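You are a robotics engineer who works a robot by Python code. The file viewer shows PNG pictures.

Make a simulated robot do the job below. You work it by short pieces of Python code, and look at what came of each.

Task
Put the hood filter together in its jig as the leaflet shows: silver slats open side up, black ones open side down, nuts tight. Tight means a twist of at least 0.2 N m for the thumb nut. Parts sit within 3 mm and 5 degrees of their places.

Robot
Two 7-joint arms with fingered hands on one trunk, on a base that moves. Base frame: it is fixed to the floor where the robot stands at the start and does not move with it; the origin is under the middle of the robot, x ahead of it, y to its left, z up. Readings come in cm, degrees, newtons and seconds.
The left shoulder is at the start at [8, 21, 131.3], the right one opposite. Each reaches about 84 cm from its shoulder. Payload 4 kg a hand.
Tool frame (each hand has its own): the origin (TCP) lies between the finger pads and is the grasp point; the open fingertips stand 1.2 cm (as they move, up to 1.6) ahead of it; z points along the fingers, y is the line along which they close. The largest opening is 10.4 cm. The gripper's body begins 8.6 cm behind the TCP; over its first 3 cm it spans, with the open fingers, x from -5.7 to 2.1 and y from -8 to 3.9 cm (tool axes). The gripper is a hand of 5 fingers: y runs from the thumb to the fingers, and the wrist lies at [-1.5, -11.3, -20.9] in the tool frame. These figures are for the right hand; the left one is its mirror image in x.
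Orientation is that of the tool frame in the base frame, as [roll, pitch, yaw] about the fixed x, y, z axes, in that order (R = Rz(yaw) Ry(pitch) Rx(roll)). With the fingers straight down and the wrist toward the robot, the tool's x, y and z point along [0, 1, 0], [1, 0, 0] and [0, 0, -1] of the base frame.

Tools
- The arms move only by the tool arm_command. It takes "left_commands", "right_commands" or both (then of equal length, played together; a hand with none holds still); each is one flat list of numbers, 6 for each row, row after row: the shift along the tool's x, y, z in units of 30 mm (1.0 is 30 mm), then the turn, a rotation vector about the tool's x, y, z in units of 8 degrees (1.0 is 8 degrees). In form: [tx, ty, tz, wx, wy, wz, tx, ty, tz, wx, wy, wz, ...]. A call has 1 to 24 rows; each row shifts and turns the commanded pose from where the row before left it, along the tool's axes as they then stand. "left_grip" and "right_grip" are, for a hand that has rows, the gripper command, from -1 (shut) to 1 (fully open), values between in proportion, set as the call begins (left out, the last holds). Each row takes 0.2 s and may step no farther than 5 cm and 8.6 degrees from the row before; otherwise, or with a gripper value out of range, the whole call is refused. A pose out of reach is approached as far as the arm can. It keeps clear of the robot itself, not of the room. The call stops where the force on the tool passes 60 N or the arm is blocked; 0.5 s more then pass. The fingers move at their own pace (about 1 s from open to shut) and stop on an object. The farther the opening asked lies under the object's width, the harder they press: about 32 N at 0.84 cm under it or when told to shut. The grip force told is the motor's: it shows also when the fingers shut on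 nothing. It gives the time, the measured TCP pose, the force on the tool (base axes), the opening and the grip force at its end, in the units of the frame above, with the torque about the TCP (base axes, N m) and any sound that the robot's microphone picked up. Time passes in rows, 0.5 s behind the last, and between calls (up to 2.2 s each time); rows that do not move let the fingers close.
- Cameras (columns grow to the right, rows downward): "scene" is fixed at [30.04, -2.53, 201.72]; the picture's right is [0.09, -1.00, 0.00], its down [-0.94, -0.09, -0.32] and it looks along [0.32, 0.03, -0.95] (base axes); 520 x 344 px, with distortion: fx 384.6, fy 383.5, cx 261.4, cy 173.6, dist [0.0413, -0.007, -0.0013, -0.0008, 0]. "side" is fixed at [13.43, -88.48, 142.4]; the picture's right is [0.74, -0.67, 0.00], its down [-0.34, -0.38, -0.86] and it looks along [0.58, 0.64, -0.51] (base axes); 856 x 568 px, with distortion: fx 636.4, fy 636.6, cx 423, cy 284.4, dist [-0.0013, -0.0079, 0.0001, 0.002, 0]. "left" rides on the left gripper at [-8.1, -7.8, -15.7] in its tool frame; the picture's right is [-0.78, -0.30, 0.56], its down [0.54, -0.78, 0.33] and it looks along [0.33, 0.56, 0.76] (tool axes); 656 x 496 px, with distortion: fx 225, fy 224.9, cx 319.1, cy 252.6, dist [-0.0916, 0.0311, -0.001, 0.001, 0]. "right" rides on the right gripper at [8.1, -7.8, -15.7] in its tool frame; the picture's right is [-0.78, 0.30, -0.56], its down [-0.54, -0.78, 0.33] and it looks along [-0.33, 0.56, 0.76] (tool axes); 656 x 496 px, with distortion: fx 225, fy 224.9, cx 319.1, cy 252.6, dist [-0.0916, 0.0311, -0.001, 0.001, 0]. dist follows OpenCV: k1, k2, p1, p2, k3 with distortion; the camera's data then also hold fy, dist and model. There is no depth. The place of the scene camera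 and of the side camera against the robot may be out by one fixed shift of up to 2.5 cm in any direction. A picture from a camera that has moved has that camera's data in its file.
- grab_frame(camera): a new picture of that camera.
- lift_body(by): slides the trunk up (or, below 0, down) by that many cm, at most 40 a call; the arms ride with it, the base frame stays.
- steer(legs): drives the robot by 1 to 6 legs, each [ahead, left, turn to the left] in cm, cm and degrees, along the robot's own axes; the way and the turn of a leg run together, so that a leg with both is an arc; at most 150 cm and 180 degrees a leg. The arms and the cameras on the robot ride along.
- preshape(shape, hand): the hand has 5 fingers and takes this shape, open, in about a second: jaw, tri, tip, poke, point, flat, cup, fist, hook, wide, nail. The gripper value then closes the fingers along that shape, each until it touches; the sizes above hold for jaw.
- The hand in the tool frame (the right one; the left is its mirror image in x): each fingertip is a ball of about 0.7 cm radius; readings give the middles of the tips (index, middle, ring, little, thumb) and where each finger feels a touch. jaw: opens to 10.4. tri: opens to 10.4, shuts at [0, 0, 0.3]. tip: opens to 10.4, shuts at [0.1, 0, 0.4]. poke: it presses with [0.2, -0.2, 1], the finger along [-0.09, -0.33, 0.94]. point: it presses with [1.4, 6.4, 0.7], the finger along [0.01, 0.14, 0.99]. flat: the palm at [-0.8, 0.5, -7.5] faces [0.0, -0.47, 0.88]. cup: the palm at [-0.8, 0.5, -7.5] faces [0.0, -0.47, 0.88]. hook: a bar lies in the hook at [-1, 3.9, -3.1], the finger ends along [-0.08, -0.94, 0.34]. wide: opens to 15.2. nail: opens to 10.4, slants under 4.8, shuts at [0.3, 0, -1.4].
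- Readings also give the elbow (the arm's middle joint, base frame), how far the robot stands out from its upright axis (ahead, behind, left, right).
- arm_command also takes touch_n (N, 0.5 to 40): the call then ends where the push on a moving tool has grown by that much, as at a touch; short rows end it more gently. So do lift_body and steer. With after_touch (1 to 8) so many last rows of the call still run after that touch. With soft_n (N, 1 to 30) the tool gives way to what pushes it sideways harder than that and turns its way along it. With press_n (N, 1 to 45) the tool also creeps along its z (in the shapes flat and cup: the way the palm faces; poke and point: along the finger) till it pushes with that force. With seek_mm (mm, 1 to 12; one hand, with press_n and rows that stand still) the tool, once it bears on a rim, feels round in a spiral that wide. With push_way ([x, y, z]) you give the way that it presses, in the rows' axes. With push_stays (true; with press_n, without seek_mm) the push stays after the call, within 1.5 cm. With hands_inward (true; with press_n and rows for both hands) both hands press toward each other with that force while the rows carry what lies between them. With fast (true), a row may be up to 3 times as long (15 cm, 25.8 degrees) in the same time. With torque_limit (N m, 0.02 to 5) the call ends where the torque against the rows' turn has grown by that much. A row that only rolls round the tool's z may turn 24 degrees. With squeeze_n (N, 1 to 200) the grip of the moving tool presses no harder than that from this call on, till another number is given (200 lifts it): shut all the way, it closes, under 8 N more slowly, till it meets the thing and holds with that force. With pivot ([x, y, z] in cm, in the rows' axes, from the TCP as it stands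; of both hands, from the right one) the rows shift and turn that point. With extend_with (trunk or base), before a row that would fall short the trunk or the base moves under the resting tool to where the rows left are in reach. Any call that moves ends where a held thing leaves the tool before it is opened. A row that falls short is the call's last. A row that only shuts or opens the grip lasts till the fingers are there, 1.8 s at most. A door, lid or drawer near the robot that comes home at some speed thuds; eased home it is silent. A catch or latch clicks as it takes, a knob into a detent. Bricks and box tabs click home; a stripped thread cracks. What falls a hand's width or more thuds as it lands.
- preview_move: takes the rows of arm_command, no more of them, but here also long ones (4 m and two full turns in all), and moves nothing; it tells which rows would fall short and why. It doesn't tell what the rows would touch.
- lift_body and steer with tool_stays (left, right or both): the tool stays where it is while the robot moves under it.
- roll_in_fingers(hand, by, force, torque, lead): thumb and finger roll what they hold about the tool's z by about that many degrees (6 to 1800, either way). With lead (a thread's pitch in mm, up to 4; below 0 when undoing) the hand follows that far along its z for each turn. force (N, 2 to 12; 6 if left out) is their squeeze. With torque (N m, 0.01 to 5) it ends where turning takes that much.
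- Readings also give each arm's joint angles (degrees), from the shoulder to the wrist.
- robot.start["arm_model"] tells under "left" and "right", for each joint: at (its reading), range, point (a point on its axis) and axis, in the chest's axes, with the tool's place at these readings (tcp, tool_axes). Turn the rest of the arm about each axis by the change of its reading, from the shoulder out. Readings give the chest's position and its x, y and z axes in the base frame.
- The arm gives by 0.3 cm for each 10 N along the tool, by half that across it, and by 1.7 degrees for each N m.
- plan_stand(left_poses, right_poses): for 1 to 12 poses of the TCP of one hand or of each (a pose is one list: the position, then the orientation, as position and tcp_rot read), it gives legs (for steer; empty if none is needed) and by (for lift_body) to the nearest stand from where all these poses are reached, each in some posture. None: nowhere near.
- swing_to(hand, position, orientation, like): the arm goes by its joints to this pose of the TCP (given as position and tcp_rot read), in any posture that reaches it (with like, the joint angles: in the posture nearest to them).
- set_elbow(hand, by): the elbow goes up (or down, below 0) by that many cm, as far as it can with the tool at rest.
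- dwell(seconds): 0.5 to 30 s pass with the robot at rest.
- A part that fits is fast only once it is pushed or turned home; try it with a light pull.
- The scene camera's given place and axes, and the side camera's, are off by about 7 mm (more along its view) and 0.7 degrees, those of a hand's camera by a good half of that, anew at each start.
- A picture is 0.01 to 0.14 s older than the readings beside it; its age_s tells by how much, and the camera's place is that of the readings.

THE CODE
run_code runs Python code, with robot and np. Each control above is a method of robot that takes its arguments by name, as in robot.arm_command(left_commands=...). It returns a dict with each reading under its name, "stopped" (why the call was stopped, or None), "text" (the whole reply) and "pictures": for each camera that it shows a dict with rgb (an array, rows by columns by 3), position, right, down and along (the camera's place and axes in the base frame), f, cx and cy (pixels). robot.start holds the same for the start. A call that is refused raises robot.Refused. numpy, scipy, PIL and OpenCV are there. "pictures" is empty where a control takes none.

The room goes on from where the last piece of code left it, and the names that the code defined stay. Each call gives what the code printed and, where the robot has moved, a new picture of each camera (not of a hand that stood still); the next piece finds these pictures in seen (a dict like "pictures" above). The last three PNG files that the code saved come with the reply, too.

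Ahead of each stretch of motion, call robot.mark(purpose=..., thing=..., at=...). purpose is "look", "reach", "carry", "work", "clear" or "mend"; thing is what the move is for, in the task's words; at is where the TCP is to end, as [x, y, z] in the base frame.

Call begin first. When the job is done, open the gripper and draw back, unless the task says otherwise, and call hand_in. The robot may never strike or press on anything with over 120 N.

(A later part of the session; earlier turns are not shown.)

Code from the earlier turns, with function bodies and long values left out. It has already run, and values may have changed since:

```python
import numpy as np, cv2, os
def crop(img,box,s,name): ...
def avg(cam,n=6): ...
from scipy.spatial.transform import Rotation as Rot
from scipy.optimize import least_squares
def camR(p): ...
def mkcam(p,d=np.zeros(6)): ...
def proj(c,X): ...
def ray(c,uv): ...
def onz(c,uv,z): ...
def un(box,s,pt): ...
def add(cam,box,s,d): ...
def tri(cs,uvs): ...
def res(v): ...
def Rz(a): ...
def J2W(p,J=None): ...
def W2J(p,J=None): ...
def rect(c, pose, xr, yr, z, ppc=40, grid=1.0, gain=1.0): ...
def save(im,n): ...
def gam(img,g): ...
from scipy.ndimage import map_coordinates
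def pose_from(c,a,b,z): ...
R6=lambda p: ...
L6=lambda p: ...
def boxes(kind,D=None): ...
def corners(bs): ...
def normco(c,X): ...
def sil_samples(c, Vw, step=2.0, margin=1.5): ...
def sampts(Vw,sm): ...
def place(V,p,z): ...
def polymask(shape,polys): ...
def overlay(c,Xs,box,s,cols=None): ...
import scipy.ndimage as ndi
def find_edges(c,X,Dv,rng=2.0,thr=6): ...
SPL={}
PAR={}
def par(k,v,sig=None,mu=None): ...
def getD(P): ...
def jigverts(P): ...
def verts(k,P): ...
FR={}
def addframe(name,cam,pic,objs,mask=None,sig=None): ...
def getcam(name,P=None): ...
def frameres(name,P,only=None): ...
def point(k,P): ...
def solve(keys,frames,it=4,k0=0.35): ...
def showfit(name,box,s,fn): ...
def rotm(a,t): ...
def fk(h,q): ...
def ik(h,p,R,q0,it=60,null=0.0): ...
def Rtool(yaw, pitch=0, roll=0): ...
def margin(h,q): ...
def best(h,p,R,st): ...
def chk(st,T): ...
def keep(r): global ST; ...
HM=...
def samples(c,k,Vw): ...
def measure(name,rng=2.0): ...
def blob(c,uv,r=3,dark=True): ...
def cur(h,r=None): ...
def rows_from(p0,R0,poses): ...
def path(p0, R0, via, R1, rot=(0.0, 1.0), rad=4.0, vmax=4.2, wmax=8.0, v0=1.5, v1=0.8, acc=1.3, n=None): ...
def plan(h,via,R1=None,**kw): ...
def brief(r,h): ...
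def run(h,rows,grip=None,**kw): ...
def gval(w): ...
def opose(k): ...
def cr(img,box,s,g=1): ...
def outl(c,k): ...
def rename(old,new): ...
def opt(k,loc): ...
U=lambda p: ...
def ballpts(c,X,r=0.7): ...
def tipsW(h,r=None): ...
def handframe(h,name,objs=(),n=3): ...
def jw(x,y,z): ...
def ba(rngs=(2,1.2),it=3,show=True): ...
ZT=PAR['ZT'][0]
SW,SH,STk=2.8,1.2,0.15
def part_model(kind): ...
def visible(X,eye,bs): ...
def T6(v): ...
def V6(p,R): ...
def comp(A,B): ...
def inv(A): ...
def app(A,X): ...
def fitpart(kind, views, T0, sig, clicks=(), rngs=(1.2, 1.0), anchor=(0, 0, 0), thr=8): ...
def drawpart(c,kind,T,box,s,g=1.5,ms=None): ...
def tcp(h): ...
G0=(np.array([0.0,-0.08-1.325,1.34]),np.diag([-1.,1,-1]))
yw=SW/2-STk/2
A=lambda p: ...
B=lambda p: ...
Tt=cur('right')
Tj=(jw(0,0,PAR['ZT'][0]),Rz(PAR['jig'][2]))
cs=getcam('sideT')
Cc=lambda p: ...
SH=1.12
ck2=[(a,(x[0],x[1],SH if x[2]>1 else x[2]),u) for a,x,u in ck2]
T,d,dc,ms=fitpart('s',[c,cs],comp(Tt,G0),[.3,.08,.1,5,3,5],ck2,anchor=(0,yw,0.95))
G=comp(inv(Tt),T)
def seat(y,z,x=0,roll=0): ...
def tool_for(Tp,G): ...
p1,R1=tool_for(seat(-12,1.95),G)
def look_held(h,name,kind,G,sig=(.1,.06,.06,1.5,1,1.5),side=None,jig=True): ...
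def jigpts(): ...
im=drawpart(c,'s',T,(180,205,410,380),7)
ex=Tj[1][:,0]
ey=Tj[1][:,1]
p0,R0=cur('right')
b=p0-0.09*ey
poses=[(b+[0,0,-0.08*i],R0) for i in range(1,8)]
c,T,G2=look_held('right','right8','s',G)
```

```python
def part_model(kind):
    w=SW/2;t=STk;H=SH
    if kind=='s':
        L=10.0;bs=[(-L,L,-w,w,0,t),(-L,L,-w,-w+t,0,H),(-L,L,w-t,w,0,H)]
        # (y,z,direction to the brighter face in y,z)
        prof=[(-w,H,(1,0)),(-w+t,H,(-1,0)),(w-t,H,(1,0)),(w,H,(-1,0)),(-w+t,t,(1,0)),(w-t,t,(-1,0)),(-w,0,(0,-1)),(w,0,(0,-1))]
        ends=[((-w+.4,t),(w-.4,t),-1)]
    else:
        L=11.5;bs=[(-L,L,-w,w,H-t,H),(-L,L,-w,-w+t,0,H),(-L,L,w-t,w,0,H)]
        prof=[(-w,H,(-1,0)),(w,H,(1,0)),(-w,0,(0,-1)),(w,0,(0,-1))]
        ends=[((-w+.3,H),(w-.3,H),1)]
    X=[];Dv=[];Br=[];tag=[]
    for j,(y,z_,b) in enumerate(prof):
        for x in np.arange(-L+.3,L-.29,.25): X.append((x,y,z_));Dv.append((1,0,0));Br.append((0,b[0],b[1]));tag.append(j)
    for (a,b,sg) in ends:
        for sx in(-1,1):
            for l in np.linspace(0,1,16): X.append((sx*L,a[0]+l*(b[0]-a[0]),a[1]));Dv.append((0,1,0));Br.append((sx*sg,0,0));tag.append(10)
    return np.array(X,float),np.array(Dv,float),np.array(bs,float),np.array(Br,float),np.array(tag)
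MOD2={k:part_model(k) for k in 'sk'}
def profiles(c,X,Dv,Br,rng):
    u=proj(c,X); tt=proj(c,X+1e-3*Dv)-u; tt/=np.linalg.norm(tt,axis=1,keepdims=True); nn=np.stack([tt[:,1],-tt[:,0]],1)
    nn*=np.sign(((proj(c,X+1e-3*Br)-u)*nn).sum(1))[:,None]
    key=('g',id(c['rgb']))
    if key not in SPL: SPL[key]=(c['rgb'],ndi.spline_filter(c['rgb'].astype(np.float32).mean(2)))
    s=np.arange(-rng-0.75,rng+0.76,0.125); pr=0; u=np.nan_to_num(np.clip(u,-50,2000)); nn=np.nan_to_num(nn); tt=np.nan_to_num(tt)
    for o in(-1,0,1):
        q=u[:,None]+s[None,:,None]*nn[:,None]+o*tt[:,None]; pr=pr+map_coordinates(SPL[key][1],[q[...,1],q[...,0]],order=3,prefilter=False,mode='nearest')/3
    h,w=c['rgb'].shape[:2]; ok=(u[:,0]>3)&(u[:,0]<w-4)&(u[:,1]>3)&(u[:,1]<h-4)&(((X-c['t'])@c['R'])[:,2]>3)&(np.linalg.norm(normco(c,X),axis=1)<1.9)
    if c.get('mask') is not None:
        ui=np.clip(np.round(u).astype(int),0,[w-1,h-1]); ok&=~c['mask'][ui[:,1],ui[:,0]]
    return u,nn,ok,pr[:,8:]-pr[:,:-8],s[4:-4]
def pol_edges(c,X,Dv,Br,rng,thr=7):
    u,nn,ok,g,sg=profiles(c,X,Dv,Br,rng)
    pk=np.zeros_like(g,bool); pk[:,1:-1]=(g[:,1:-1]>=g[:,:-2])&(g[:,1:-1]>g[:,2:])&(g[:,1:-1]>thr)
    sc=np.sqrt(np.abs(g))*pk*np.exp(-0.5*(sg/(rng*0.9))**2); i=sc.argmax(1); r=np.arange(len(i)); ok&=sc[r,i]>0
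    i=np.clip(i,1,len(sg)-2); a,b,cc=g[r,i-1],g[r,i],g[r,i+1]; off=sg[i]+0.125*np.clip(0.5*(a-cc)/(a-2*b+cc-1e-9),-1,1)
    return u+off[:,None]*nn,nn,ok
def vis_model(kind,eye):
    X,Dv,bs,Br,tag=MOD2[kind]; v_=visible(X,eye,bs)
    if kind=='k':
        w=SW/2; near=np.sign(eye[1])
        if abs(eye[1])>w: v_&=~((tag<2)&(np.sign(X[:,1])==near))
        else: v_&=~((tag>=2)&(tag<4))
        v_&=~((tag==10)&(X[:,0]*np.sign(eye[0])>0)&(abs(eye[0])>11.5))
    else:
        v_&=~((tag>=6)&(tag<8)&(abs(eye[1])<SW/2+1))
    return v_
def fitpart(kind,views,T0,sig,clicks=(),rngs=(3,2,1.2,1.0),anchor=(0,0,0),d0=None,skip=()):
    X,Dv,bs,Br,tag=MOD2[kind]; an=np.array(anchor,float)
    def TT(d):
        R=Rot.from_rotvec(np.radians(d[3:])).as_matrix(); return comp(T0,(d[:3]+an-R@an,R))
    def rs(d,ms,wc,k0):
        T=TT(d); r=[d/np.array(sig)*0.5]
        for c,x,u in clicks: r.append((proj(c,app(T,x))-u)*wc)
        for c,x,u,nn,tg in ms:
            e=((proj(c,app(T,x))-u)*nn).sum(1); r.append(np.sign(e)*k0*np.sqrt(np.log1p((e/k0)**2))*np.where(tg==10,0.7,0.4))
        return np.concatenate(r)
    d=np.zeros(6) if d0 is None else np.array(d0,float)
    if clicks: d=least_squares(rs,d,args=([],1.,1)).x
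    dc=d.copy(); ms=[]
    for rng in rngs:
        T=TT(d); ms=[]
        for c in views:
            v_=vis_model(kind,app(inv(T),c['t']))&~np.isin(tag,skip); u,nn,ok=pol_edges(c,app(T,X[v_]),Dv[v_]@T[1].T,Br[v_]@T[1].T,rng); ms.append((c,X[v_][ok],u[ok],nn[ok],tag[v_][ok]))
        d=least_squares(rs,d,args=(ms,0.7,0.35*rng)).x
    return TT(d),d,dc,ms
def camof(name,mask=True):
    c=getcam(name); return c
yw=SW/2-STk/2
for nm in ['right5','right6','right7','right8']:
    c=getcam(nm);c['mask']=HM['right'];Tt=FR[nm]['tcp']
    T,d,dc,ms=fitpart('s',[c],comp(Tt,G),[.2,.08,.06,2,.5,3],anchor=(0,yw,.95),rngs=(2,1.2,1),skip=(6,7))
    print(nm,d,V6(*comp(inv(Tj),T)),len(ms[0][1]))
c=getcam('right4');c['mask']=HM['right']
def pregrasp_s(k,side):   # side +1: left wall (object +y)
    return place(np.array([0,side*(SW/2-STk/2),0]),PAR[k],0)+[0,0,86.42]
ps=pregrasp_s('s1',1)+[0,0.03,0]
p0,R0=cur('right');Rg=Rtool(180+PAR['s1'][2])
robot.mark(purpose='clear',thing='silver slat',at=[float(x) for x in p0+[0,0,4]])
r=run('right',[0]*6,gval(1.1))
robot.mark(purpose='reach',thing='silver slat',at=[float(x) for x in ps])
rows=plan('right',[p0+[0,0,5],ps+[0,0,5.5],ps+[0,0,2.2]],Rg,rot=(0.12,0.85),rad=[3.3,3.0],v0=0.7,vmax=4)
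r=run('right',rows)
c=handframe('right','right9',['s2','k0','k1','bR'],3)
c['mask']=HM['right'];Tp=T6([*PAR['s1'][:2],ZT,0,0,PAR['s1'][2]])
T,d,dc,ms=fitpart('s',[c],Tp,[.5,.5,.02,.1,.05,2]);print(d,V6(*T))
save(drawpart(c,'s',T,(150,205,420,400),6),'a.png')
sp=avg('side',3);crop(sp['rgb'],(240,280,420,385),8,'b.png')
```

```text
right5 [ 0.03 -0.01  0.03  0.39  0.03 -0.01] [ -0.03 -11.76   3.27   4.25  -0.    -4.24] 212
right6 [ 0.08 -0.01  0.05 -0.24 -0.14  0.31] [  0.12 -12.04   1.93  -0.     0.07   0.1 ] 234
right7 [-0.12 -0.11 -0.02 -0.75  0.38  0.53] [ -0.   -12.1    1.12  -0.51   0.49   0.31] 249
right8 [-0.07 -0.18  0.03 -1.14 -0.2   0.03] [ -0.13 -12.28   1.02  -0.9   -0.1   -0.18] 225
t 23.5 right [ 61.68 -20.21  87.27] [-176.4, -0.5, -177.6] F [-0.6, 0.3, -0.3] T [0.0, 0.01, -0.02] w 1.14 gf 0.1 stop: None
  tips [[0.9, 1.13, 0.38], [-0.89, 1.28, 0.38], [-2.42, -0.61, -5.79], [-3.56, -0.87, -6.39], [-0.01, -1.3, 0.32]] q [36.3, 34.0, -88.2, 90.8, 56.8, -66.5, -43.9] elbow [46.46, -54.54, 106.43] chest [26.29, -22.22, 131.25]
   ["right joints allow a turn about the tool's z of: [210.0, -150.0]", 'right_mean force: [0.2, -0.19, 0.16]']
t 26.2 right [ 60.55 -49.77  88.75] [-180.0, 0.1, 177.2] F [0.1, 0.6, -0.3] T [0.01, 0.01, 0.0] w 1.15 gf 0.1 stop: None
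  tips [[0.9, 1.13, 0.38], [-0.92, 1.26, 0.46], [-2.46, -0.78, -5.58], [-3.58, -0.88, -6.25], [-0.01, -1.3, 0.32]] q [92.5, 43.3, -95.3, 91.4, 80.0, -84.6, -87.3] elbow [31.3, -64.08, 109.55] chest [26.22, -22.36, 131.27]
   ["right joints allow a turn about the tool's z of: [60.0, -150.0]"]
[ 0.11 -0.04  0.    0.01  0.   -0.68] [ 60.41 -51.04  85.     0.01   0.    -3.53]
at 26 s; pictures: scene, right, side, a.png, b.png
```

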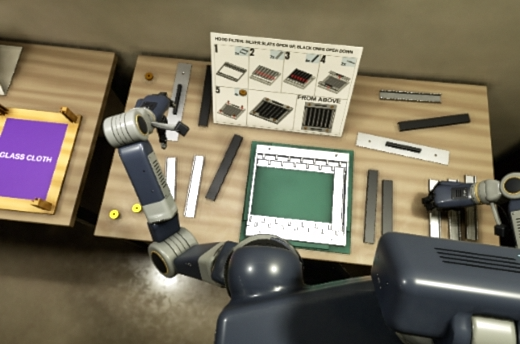

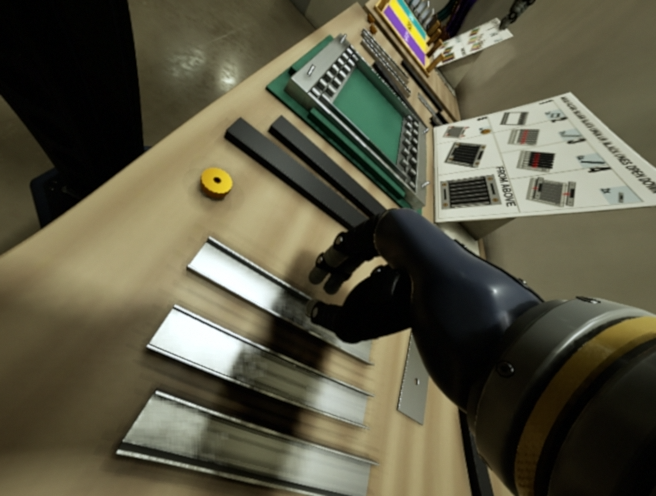

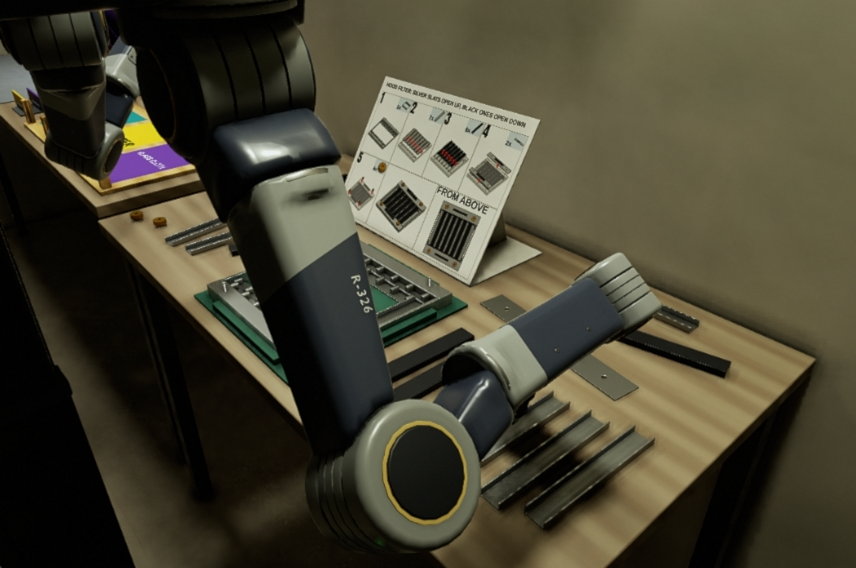

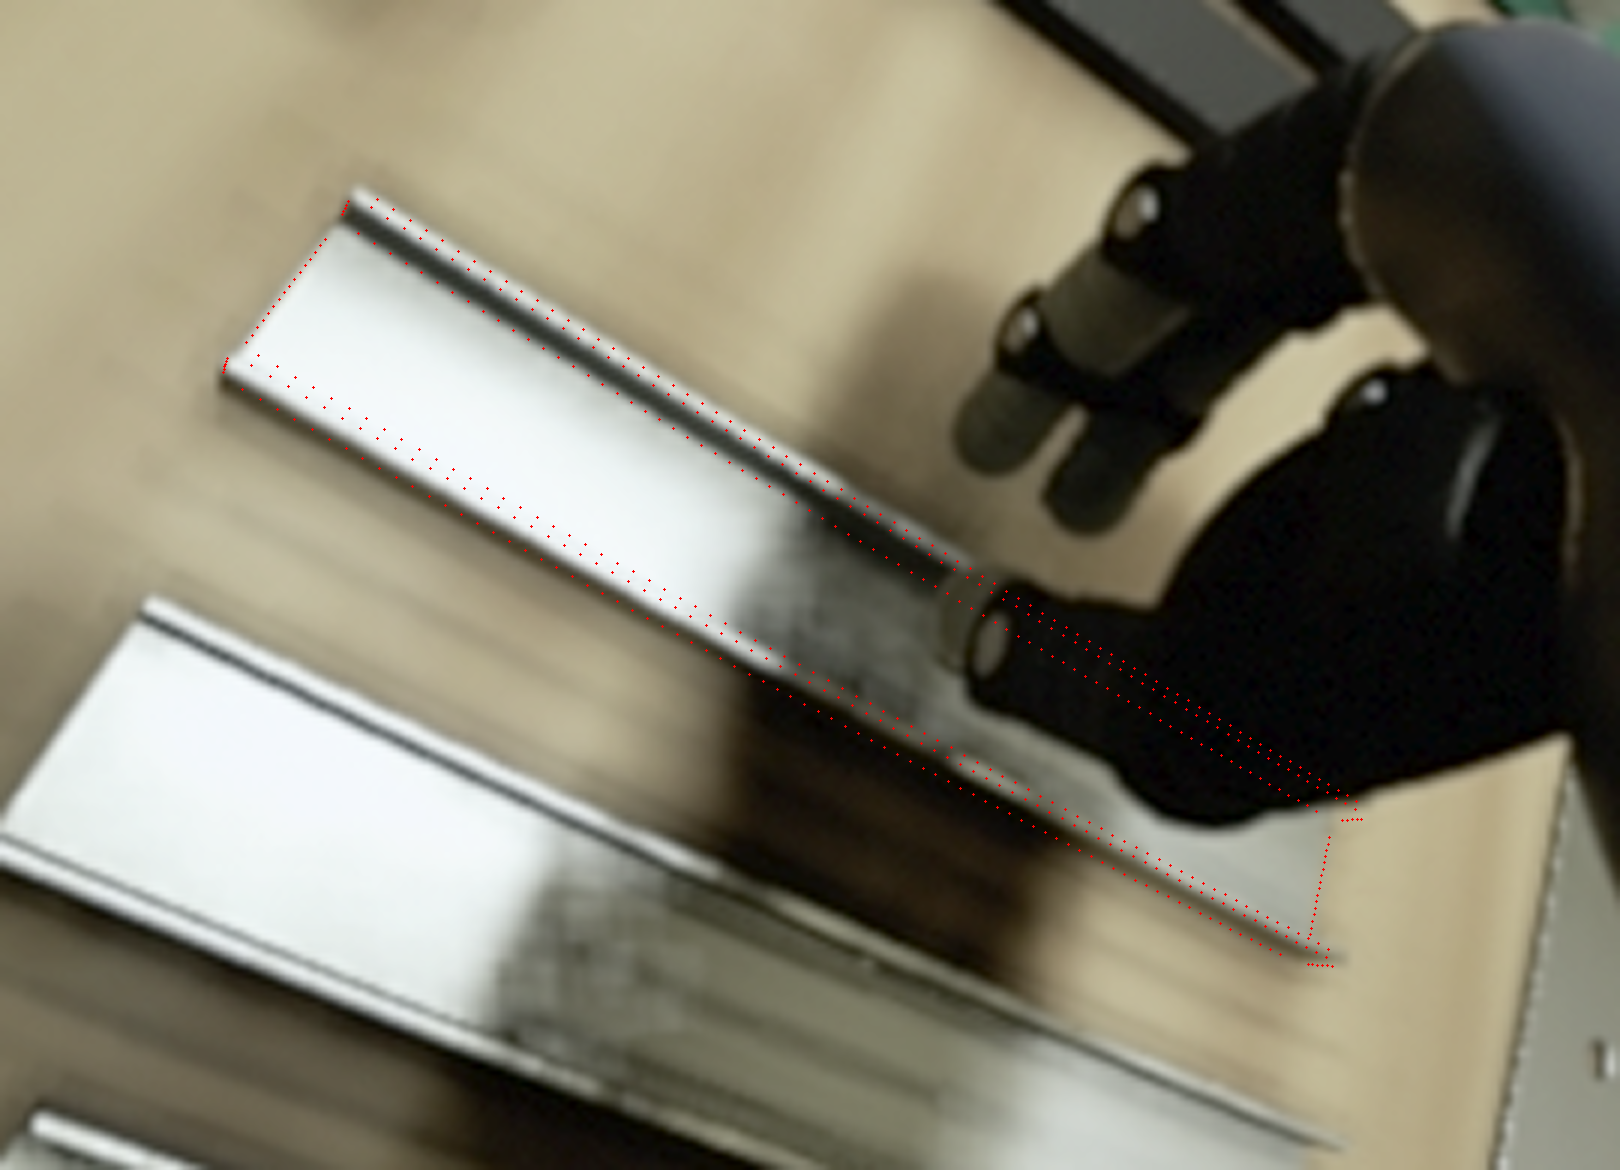

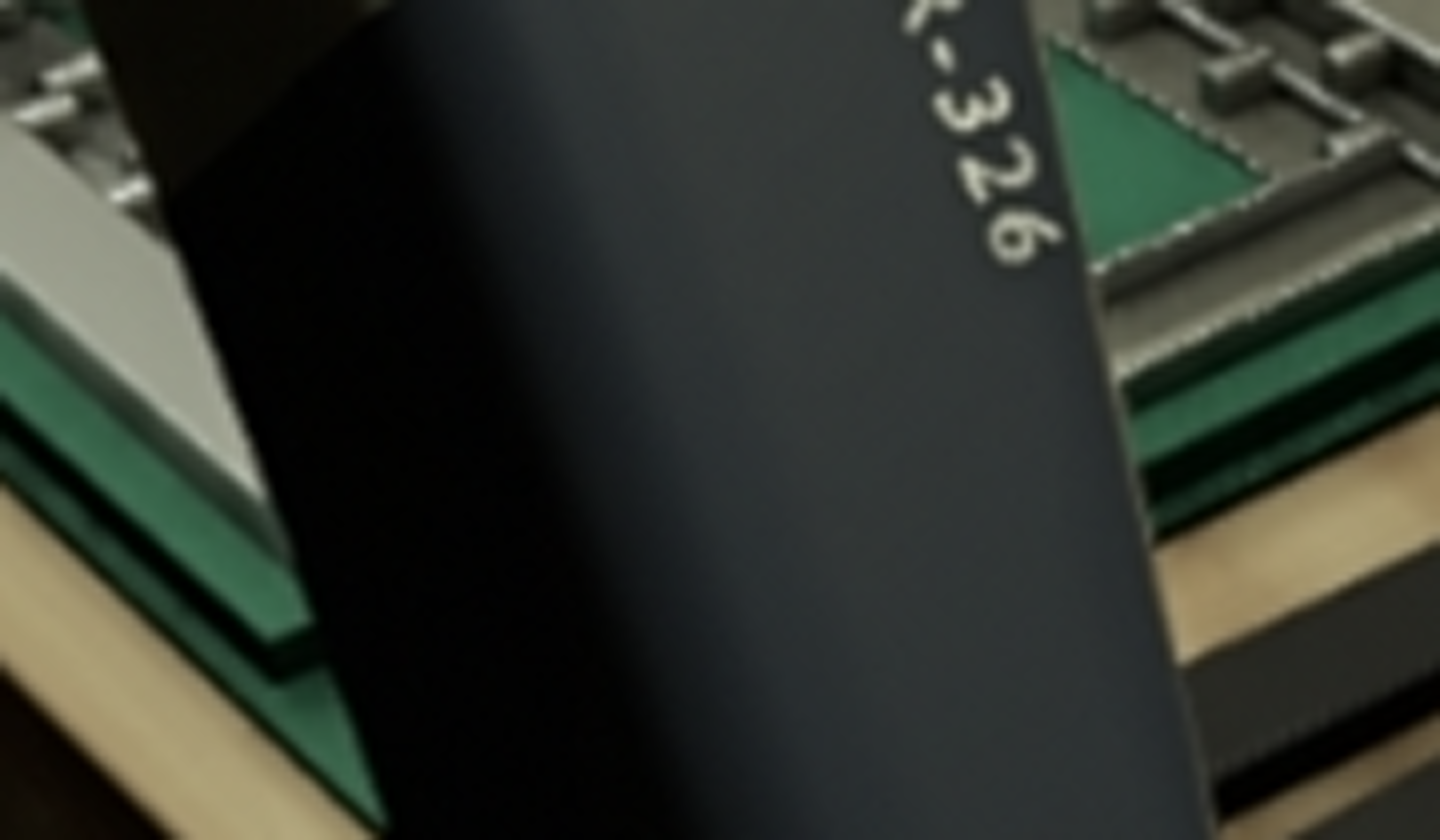

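```python
# jig model with known bright sides; dims q
JK=['fx','fy','h','wy','lx','lh','bx','a1','h1','a2','h2','ux','uh','dy']
JQ=dict(fx=14.5,fy=14.62,h=2.7,wy=14.0,lx=8.03,lh=.9,bx=11.8,a1=.28,h1=1.72,a2=.28,h2=2.55,ux=10.3,uh=1.55,dy=0.)
def jigmodel(q,eye):
    X=[];Dv=[];Br=[];tg=[]
    def seg(a,b,br,n,t):
        for l in np.linspace(0,1,n): X.append(np.array(a)*(1-l)+np.array(b)*l);Dv.append(np.subtract(b,a)/np.linalg.norm(np.subtract(b,a)));Br.append(br);tg.append(t)
    for s in(-1,1):
        seg((s*q['fx'],-14,q['h']),(s*q['fx'],14,q['h']),(-s,0,0),40,0)
        seg((-14,s*q['fy'],q['h']),(14,s*q['fy'],q['h']),(0,-s,0),40,1)
        seg((-11,s*q['wy'],q['h']),(11,s*q['wy'],q['h']),(0,s,0),30,2)
        seg((s*q['lx'],-13,q['lh']),(s*q['lx'],13,q['lh']),(s,0,0),40,3)
        seg((s*q['bx'],-13.5,q['h']),(s*q['bx'],13.5,q['h']),(s,0,0),40,4)
        for yt in range(-10,11,4):
            f=np.sign(eye[1]-yt); seg((s*9.05,yt+f*q['a1']+q['dy'],q['h1']),(s*9.85,yt+f*q['a1']+q['dy'],q['h1']),(0,-f,0),6,5)
        for yt in range(-12,13,4):
            f=np.sign(eye[1]-yt); seg((s*10.7,yt+f*q['a2']+q['dy'],q['h2']),(s*11.35,yt+f*q['a2']+q['dy'],q['h2']),(0,-f,0),6,6)
    return np.array(X),np.array(Dv),np.array(Br,float),np.array(tg)
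def jigT(): return (jw(0,0,PAR['ZT'][0]),Rz(PAR['jig'][2]))
def occl(c,X,parts):
    v_=np.ones(len(X),bool)
    for kind,T in parts:
        if kind=='b': bs=np.array([[-14.8,14.8,-2.6,2.6,0,.2],[-5.3,5.3,-1.2,1.2,0,1.5]])
        else:
            L=10 if kind=='s' else 11.5; bs=np.array([[-L-.1,L+.1,-1.55,1.55,0.02,1.2]])
        v_&=visible(app(inv(T),X),app(inv(T),c['t']),bs)
    return v_
def jigmeas(c,parts,rng,skip=()):
    Tj=jigT(); eye=app(inv(Tj),c['t']); X,Dv,Br,tg=jigmodel(JQ,eye); Xw=app(Tj,X)
    u,nn,ok=pol_edges(c,Xw,Dv@Tj[1].T,Br@Tj[1].T,rng,12); ok&=occl(c,Xw,parts)&~np.isin(tg,skip)
    return eye,ok,u[ok],nn[ok],tg[ok]
def rob(e,k0): return np.sign(e)*k0*np.sqrt(np.log1p((e/k0)**2))
def locate(name,parts,sig=(.08,.08,.08,.15,.15,.15),skip=(),verbose=True):
    F=FR[name];Tj=jigT();PAR['e_'+name]=np.zeros(6)
    for rng in(2.5,1.5,1.0):
        eye,ok,u,nn,tg=jigmeas(getcam(name),parts,rng,skip); Xw=app(Tj,jigmodel(JQ,eye)[0][ok])
        def f(d):
            c=mkcam(F['pic'],PAR[F['cam']]+d); return np.r_[d/np.array(sig)*.4,rob(((proj(c,Xw)-u)*nn).sum(1),.3*rng)*np.where(tg>=5,1.,.5)]
        s_=least_squares(f,PAR['e_'+name]); PAR['e_'+name]=s_.x
    c=getcam(name); e=((proj(c,Xw)-u)*nn).sum(1)
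    if verbose: print('locate',name,s_.x,'n',len(u),'med',round(np.median(abs(e)),2))
    c['dbg']=(Xw,u); return c
def truetcp(name):
    # the tool pose that goes with the located camera
    F=FR[name];c0=mkcam(F['pic'],PAR[F['cam']]);c1=getcam(name)
    return comp(comp((c1['t'],c1['R']),inv((c0['t'],c0['R']))),F['tcp'])
fr=['right5','right6','right7','right8']
for f in fr: FR[f]['mask']=HM['right']
parts={f:[('s',comp(FR[f]['tcp'],G))] for f in fr}
fr2=fr+['right1','left1'];parts['right1']=[];parts['left1']=[]
keys=['fx','fy','h','wy','lx','lh','bx','a1','h1','a2','h2','dy']
for rng in(2.5,1.5,1.0):
    M={f:jigmeas(getcam(f),parts[f],rng) for f in fr2}
    def F_(v):
        q=dict(JQ);q.update(zip(keys,v[:len(keys)]));r=[(v[:len(keys)]-np.array([JQ[k] for k in keys]))/.3*.4]
        for i,f in enumerate(fr2):
            d=v[len(keys)+6*i:len(keys)+6*i+6];eye,ok,u,nn,tg=M[f];c=mkcam(FR[f]['pic'],PAR[FR[f]['cam']]+d)
            r+=[d/np.array([.06]*3+[.12]*3)*.4,rob(((proj(c,app(jigT(),jigmodel(q,eye)[0][ok]))-u)*nn).sum(1),.3*rng)*np.where(tg>=5,1.,.5)]
        return np.concatenate(r)
    s_=least_squares(F_,np.r_[[JQ[k] for k in keys],np.concatenate([PAR['e_'+f] for f in fr2])],max_nfev=8)
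    JQ.update(zip(keys,s_.x[:len(keys)]))
    for i,f in enumerate(fr2): PAR['e_'+f]=s_.x[len(keys)+6*i:len(keys)+6*i+6]
print({k:round(v,2) for k,v in JQ.items()})
for f in fr:
    c=locate(f,parts[f]);Tt=truetcp(f)
    T,d,dc,ms=fitpart('s',[c],comp(Tt,G),[.2,.08,.06,2,.5,3],anchor=(0,yw,.95),rngs=(2,1.2,1),skip=(6,7))
    print('   ',d,V6(*comp(inv(Tj),T)))
save(overlay(c,[c['dbg'][1],c['dbg'][0]],(90,50,450,430),4,[(0,160,255),(255,0,0)]),'a.png')
```

```text
{'fx': np.float64(14.5), 'fy': np.float64(14.66), 'h': np.float64(2.54), 'wy': np.float64(14.11), 'lx': np.float64(8.03), 'lh': np.float64(0.81), 'bx': np.float64(11.76), 'a1': np.float64(0.33), 'h1': np.float64(1.81), 'a2': np.float64(0.35), 'h2': np.float64(2.44), 'ux': 10.3, 'uh': 1.55, 'dy': np.float64(0.03)}
locate right5 [-0.01  0.03  0.08  0.04  0.08  0.03] n 280 med 0.09
    [ 0.   -0.06  0.03  0.44 -0.07  0.03] [ -0.01 -11.77   3.21   4.39  -0.13  -4.23]
locate right6 [-0.06 -0.01 -0.02  0.09  0.02 -0.14] n 301 med 0.11
    [ 0.08 -0.01  0.05 -0.24 -0.14  0.31] [  0.07 -12.03   1.93   0.03   0.02   0.25]
locate right7 [-0.01 -0.04 -0.02 -0.02  0.15 -0.09] n 297 med 0.1
    [-0.12 -0.11 -0.02 -0.75  0.38  0.53] [  0.01 -12.07   1.16  -0.47   0.32   0.33]
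locate right8 [ 0.14 -0.09  0.05  0.06  0.17 -0.02] n 309 med 0.1
    [-0.07 -0.18  0.03 -1.14 -0.2   0.03] [ -0.03 -12.1    1.11  -0.76  -0.21  -0.18]
at 26 s; pictures: a.png
```

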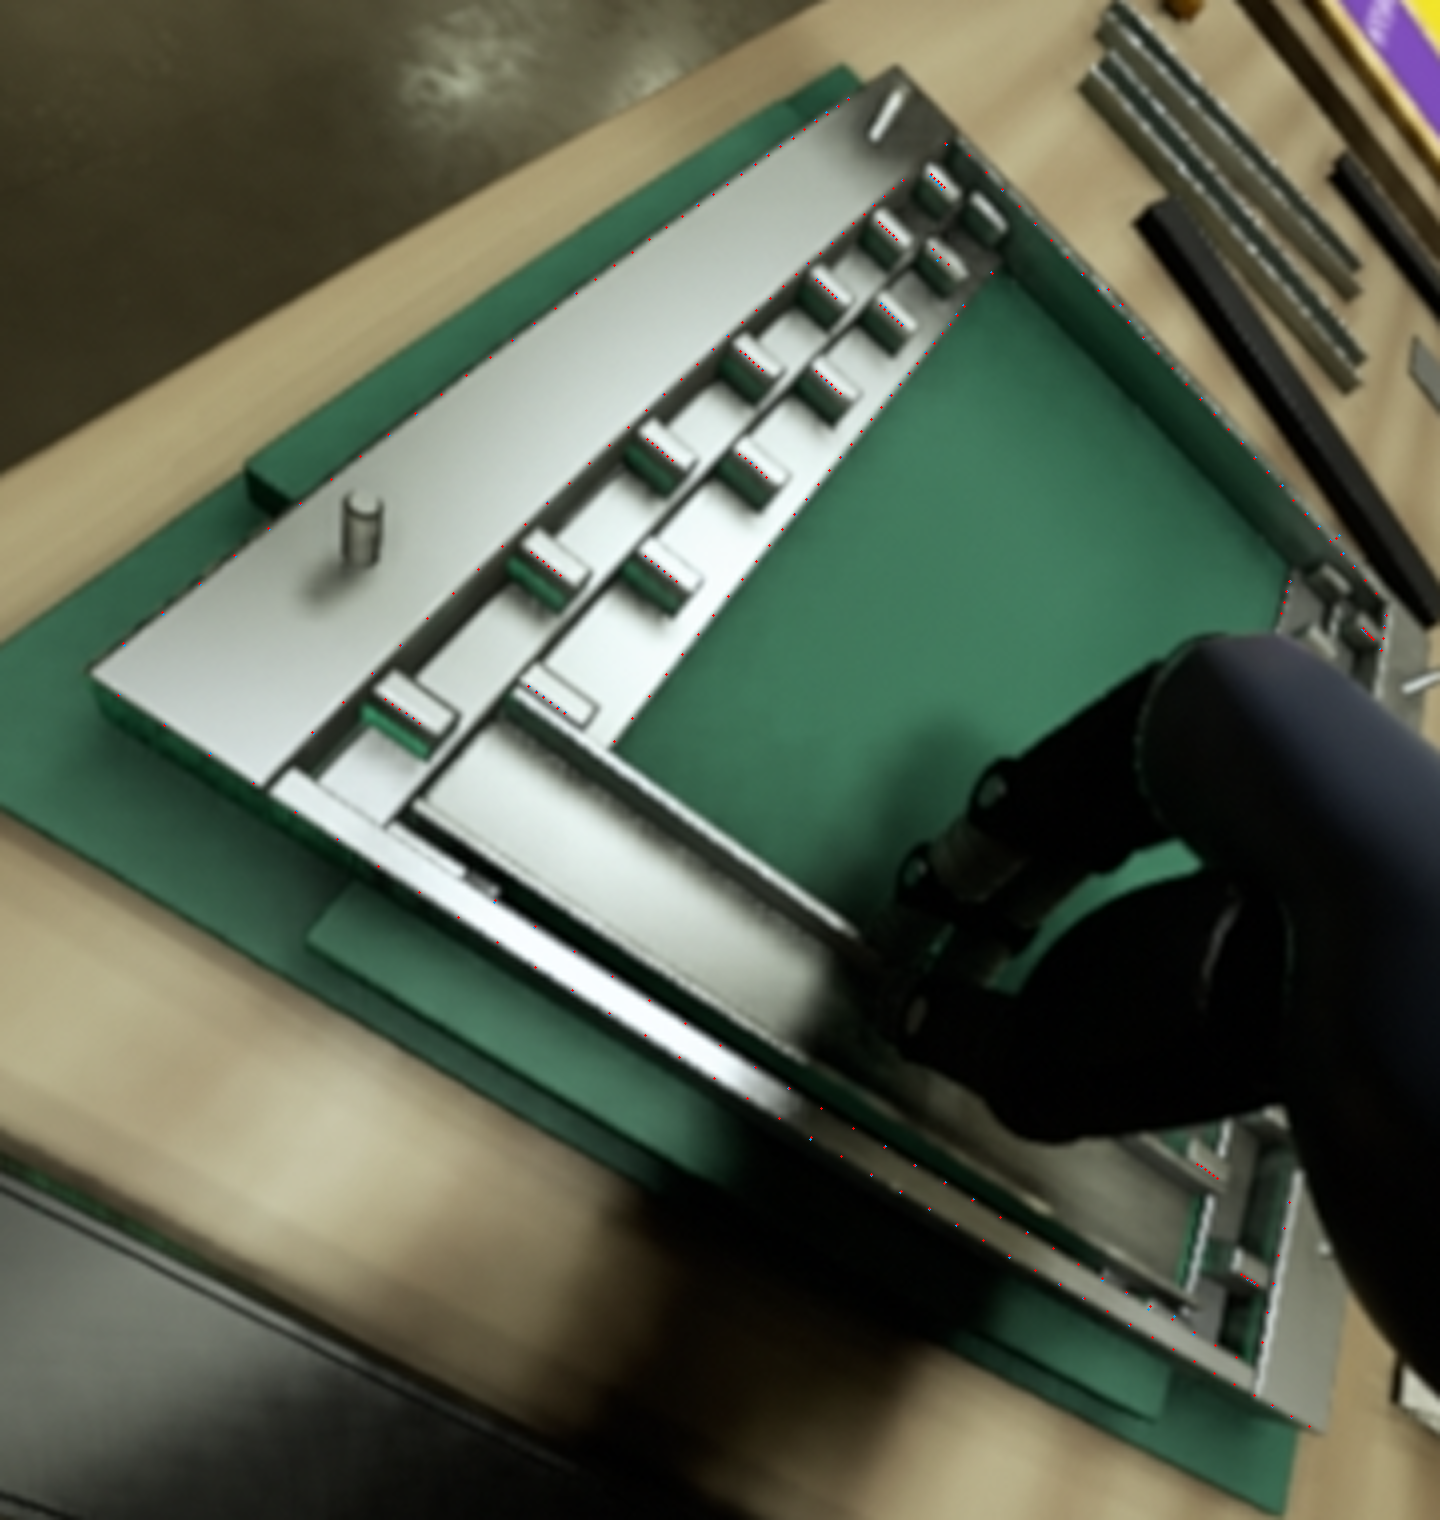

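```python
def see_on_table(h,name,kind,k,box=None,fn='a.png',new=True):
    c=handframe(h,name,[],2) if new else getcam(name)
    Tp=T6([*PAR[k][:2],ZT,0,0,PAR[k][2]])
    T,d,dc,ms=fitpart(kind,[c],Tp,[.4,.4,.03,.1,.05,.6],skip=(6,7) if kind=='s' else ())
    print('seen',k,d,V6(*T),'n',len(ms[0][1]))
    if box: save(drawpart(c,kind,T,box,5),fn)
    return T,d,len(ms[0][1])
def descend_pinch(h,pg,Rg,sq=14,slow=4,tn=2.0):
    p0,R0=cur(h)
    poses=path(p0,R0,[pg+[0,0,0.1*slow]],Rg,vmax=0.5,v0=.5,v1=.3,rot=(0,.7))
    # sideways correction first
    for i,(p,R) in enumerate(poses):
        f=min(1,(i+1)/2); p[:2]=p0[:2]+f*(pg[:2]-p0[:2])
    poses+=[(pg+[0,0,0.1*i],Rg) for i in range(slow-1,-1,-1)]
    r=run(h,rows_from(p0,R0,poses),touch_n=tn)
    if r[h+'_position'][2]>pg[2]+0.25: print('STOPPED HIGH'); return False
    r=run(h,[0]*6,-1,squeeze_n=sq); return True
T,d,n=see_on_table('right','right9','s','s1',new=False)
pg=app(T,[0,yw+0.05,1.42]);Rg=Rtool(180+V6(*T)[5])
ok=descend_pinch('right',pg,Rg)
Gs=G
def carry(h,Ttool,lift=6,over=3,thing='silver slat',final=None,rot=(0.1,0.85),vmax=3.8):
    p0,R0=cur(h);tgt,Rg=Ttool
    robot.mark(purpose='carry',thing=thing,at=[float(x) for x in (tgt if final is None else final)])
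    rows=plan(h,[p0+[0,0,lift],tgt+[0,0,over],tgt],Rg,rot=rot,rad=[lift*.75,over*.9],v0=0.7,v1=.6,vmax=vmax)
    return run(h,rows)
PLACED=[('s',seat(-12,0.9))]
def held(h,name,kind,G,anchor,box=(170,195,420,390),sig=(.25,.08,.06,3,.6,3),fn='a.png',rngs=(4,3,2,1.2,1),d0=None):
    c=handframe(h,name,[],3)
    c=locate(name,PLACED+[(kind,comp(cur(h),G))]); Tt=truetcp(name)
    T,d,dc,ms=fitpart(kind,[c],comp(Tt,G),list(sig),anchor=anchor,rngs=rngs,skip=(6,7) if kind=='s' else (),d0=d0)
    print('held',d,'in jig',V6(*comp(inv(Tj),T)),'n',len(ms[0][1]))
    save(drawpart(c,kind,T,box,6),fn)
    return T,Tt,comp(inv(Tt),T)
if ok:
    carry('right',tool_for(seat(-8,3.0),Gs),final=tool_for(seat(-8,0.9),Gs)[0])
    T,Tt,G=held('right','right10','s',Gs,(0,yw,.95))
```

```text
seen s1 [ 0.11 -0.04  0.    0.01  0.   -0.65] [ 60.41 -51.04  85.     0.01   0.    -3.5 ] n 178
t 28.7 right [ 60.4  -49.51  86.43] [-179.6, -0.1, 176.7] F [0.7, -0.2, 1.0] T [-0.06, -0.01, 0.01] w 1.16 gf 0.1 stop: stopped in row 8 (right hand): the force on the tool changed by as much as was asked; the commanded pose now lies on the row's line, as far along as the tool got
  tips [[0.9, 1.13, 0.38], [-0.92, 1.26, 0.46], [-2.46, -0.78, -5.58], [-3.58, -0.88, -6.25], [-0.01, -1.3, 0.32]] q [93.0, 41.2, -97.1, 88.5, 78.1, -82.3, -89.6] elbow [31.23, -62.9, 108.92] chest [26.21, -22.37, 131.27]
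   ["right joints allow a turn about the tool's z of: [50.0, -150.0]", "stopped in row 8 (right hand): the force on the tool changed by as much as was asked; the commanded pose now lies on the row's line, as far along as the tool got", 'right_touch: [-, -, -, -, [0.38, -1.66, 1.23]]']
t 30.2 right [ 60.38 -49.5   86.4 ] [-179.7, -0.1, 176.7] F [1.1, 0.4, -0.7] T [0.01, -0.02, -0.02] w 0.04 gf 13.6 stop: None
  tips [[0.77, 0.56, 0.24], [-0.83, 0.57, 0.29], [-2.37, -0.7, -6.11], [-3.59, -0.78, -6.66], [-0.01, -0.68, 0.22]] q [93.1, 41.2, -97.2, 88.5, 78.1, -82.3, -89.7] elbow [31.23, -62.9, 108.92] chest [26.22, -22.36, 131.27]
   ["right joints allow a turn about the tool's z of: [50.0, -150.0]", 'right_mean force: [-0.09, 0.0, 1.2]', 'right_touch: [[0.85, 0.11, 0.32], [-0.9, 0.15, 0.32], -, -, [0.06, -0.06, 0.32]]']
t 33.2 right [ 62.01 -16.12  89.36] [-176.5, -0.4, -177.2] F [0.0, -0.4, 0.4] T [0.02, 0.01, 0.01] w 0.04 gf 14.2 stop: None
  tips [[0.77, 0.56, 0.24], [-0.83, 0.57, 0.29], [-2.57, -0.41, -6.64], [-3.66, -0.52, -7.1], [-0.01, -0.68, 0.22]] q [24.2, 36.5, -81.3, 89.2, 56.1, -67.2, -37.3] elbow [49.41, -52.5, 107.48] chest [26.36, -22.12, 131.34]
   ["right joints allow a turn about the tool's z of: [130.0, -150.0]", 'right_touch: [[0.75, 0.1, 0.31], [-0.86, 0.07, 0.28], -, -, [-0.06, -0.02, 0.27]]']
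locate right10 [-0.07 -0.04  0.08  0.16  0.03 -0.12] n 300 med 0.15
held [ 0.05 -0.06  0.01  0.29 -0.01  2.47] in jig [ 0.2  -7.96  2.96  0.74  0.05  2.82] n 147
at 33 s; pictures: scene, right, side, a.png
```

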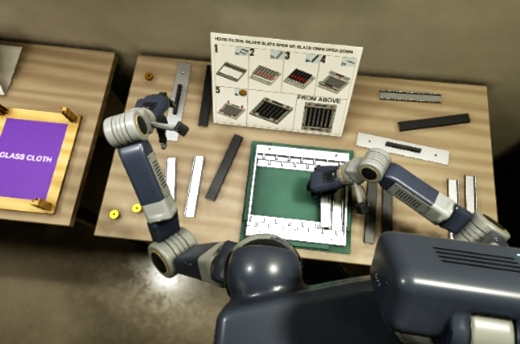

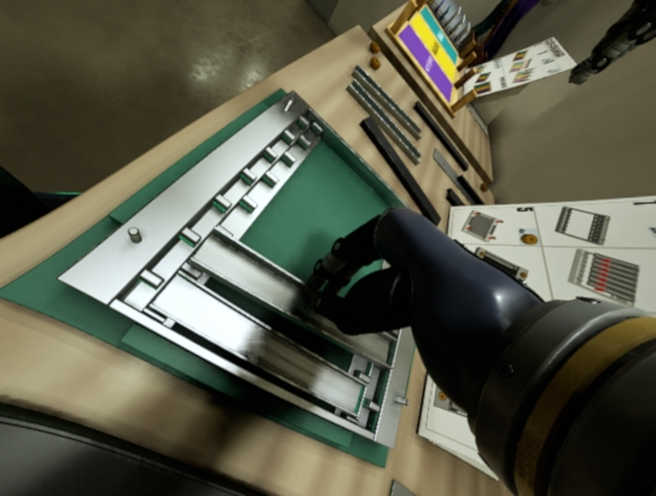

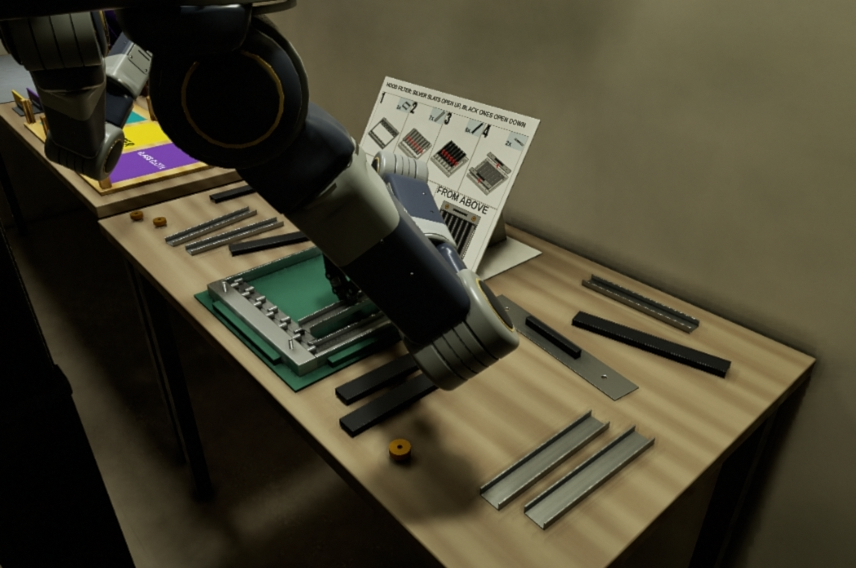

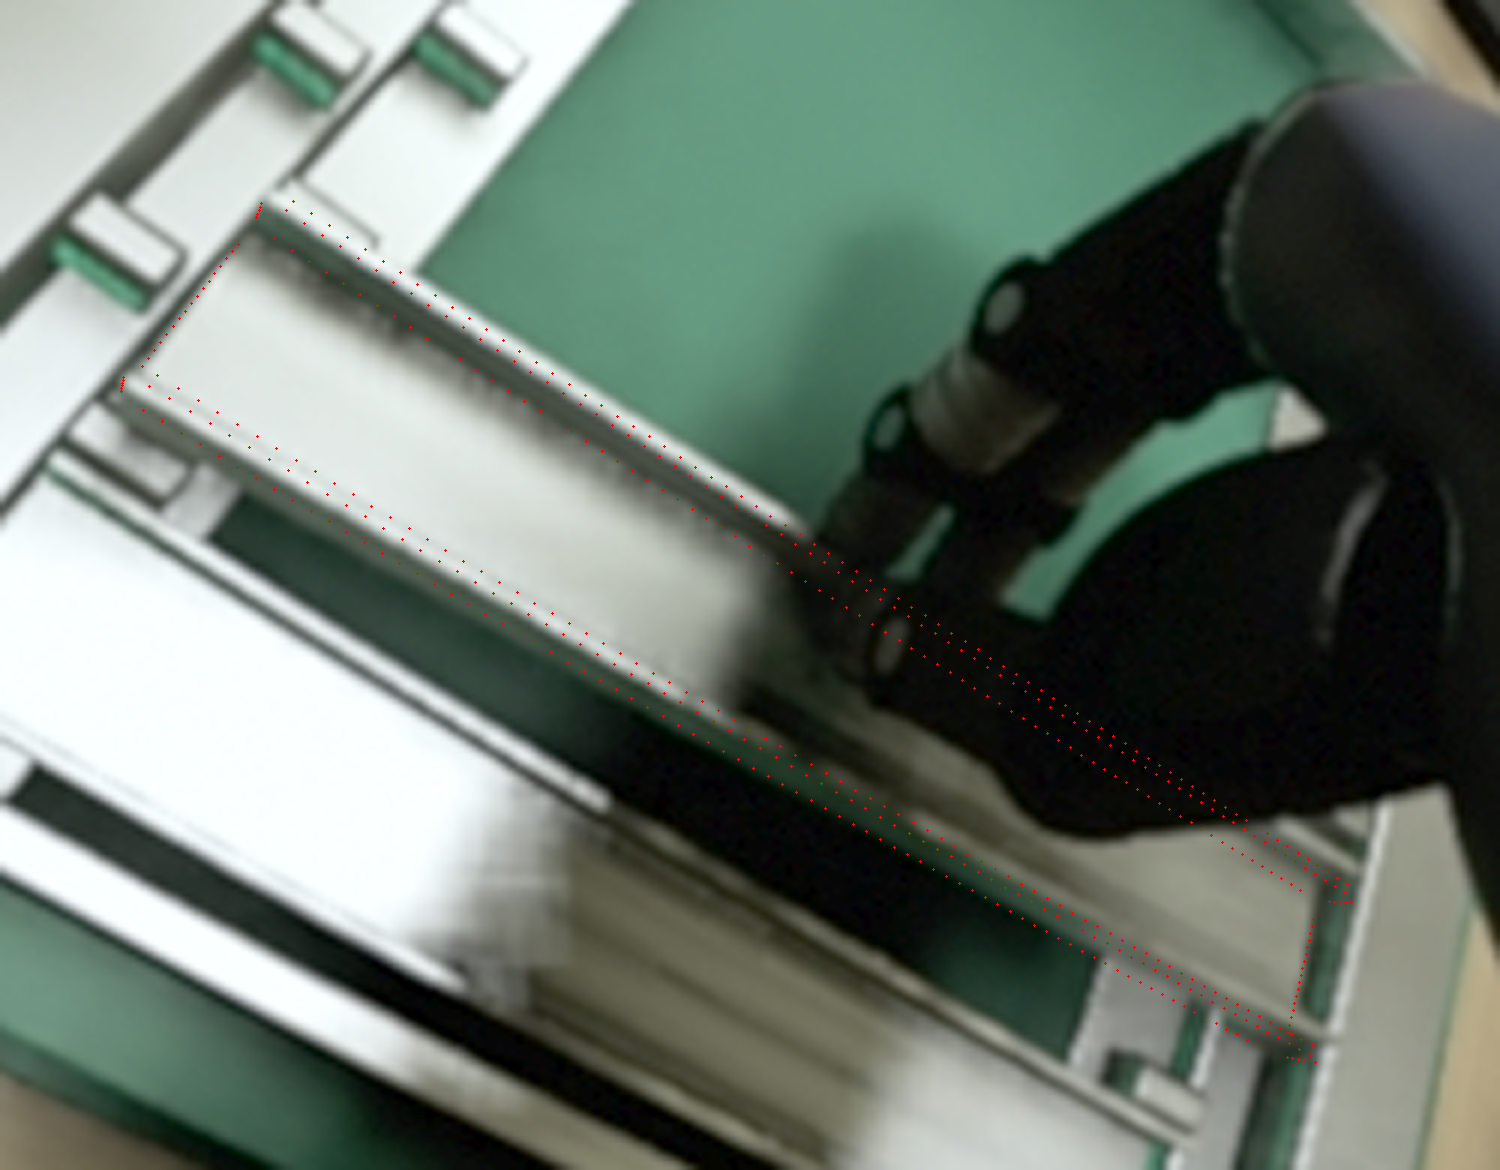

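```python
def score(kind,views,T,skip):
    X,Dv,bs,Br,tag=MOD2[kind]; tot=0
    for c in views:
        v_=vis_model(kind,app(inv(T),c['t']))&~np.isin(tag,skip)
        u,nn,ok,g,sg=profiles(c,app(T,X[v_]),Dv[v_]@T[1].T,Br[v_]@T[1].T,0.25); g=g[:,len(sg)//2]
        tot+=(np.sign(g)*np.sqrt(np.minimum(abs(g),60)))[ok].sum()
    return tot
def fitmulti(kind,views,T0,sig,anchor,skip,starts,rngs=(2.5,1.5,1.0)):
    out=[]
    for d0 in starts:
        T,d,dc,ms=fitpart(kind,views,T0,list(sig),anchor=anchor,rngs=rngs,skip=skip,d0=d0)
        out.append((score(kind,views,T,skip)-3*np.sum((d/np.array(sig))**2),T,d,ms))
    out.sort(key=lambda o:-o[0]); print('  scores',[(round(o[0]),round(o[2][5],1)) for o in out])
    return out[0][1:]
def held(h,name,kind,G,anchor,box=None,sig=(.25,.08,.06,3,.6,4),fn='a.png',new=True,extra=(),yaws=(-6,-4,-2,0,2,4,6)):
    if box is None: box=(170,195,420,390) if h=='right' else (220,195,470,390)
    if new: handframe(h,name,[],3)
    c=locate(name,PLACED+[(kind,comp(FR[name]['tcp'],G))]); Tt=truetcp(name)
    T,d,ms=fitmulti(kind,[c]+list(extra),comp(Tt,G),sig,anchor,(6,7) if kind=='s' else (),[[0,0,0,0,0,a] for a in yaws])
    print('held',d,'in jig',V6(*comp(inv(Tj),T)),'n',[len(m[1]) for m in ms])
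    save(drawpart(c,kind,T,box,6),fn)
    return T,Tt,comp(inv(Tt),T)
sp=avg('side',3);addframe('sideT','side',sp,[]);cs=getcam('sideT');cs['mask']=polymask((568,856),[[(315,240),(325,285),(340,310),(375,305),(385,322),(440,400),(520,330),(420,200)]])
T,Tt,G=held('right','right10','s',Gs,(0,yw,.95),new=False,extra=[cs])
print(V6(*G),V6(*Gs))
save(np.vstack([drawpart(cs,'s',T,(280,295,400,365),12),drawpart(cs,'s',seat(-12,0.9),(280,295,400,365),12)]),'b.png')
c=getcam('right10');T1,d,ms=fitmulti('s',[c],seat(-12,.9),(.2,.2,.3,1,1,1),(0,0,0),(6,7),[[0,0,z_,0,0,0] for z_ in(-.1,0,.2)]);print(V6(*comp(inv(Tj),T1)))
save(drawpart(c,'s',T1,(130,250,380,430),6),'c.png')
```

```text
locate right10 [-0.07 -0.04  0.08  0.16  0.03 -0.12] n 300 med 0.15
  scores [(1163, np.float64(4.1)), (879, np.float64(2.6)), (712, np.float64(4.6)), (582, np.float64(0.6)), (495, np.float64(-0.2)), (317, np.float64(-2.1)), (31, np.float64(-5.3))]
held [ 0.06 -0.02  0.15 -0.79  1.18  4.12] in jig [ 0.23 -7.94  3.13 -0.3   1.26  4.48] n [198, 134]
[  -0.13   -1.51    1.26 -176.9    -0.9  -179.98] [  -0.     -1.45    1.42 -176.14    0.03 -175.79]
  scores [(1878, np.float64(0.6)), (1873, np.float64(0.6)), (1873, np.float64(0.6))]
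[  0.05 -12.06   1.31   0.69   2.86   0.64]
at 33 s; pictures: a.png, b.png, c.png
```

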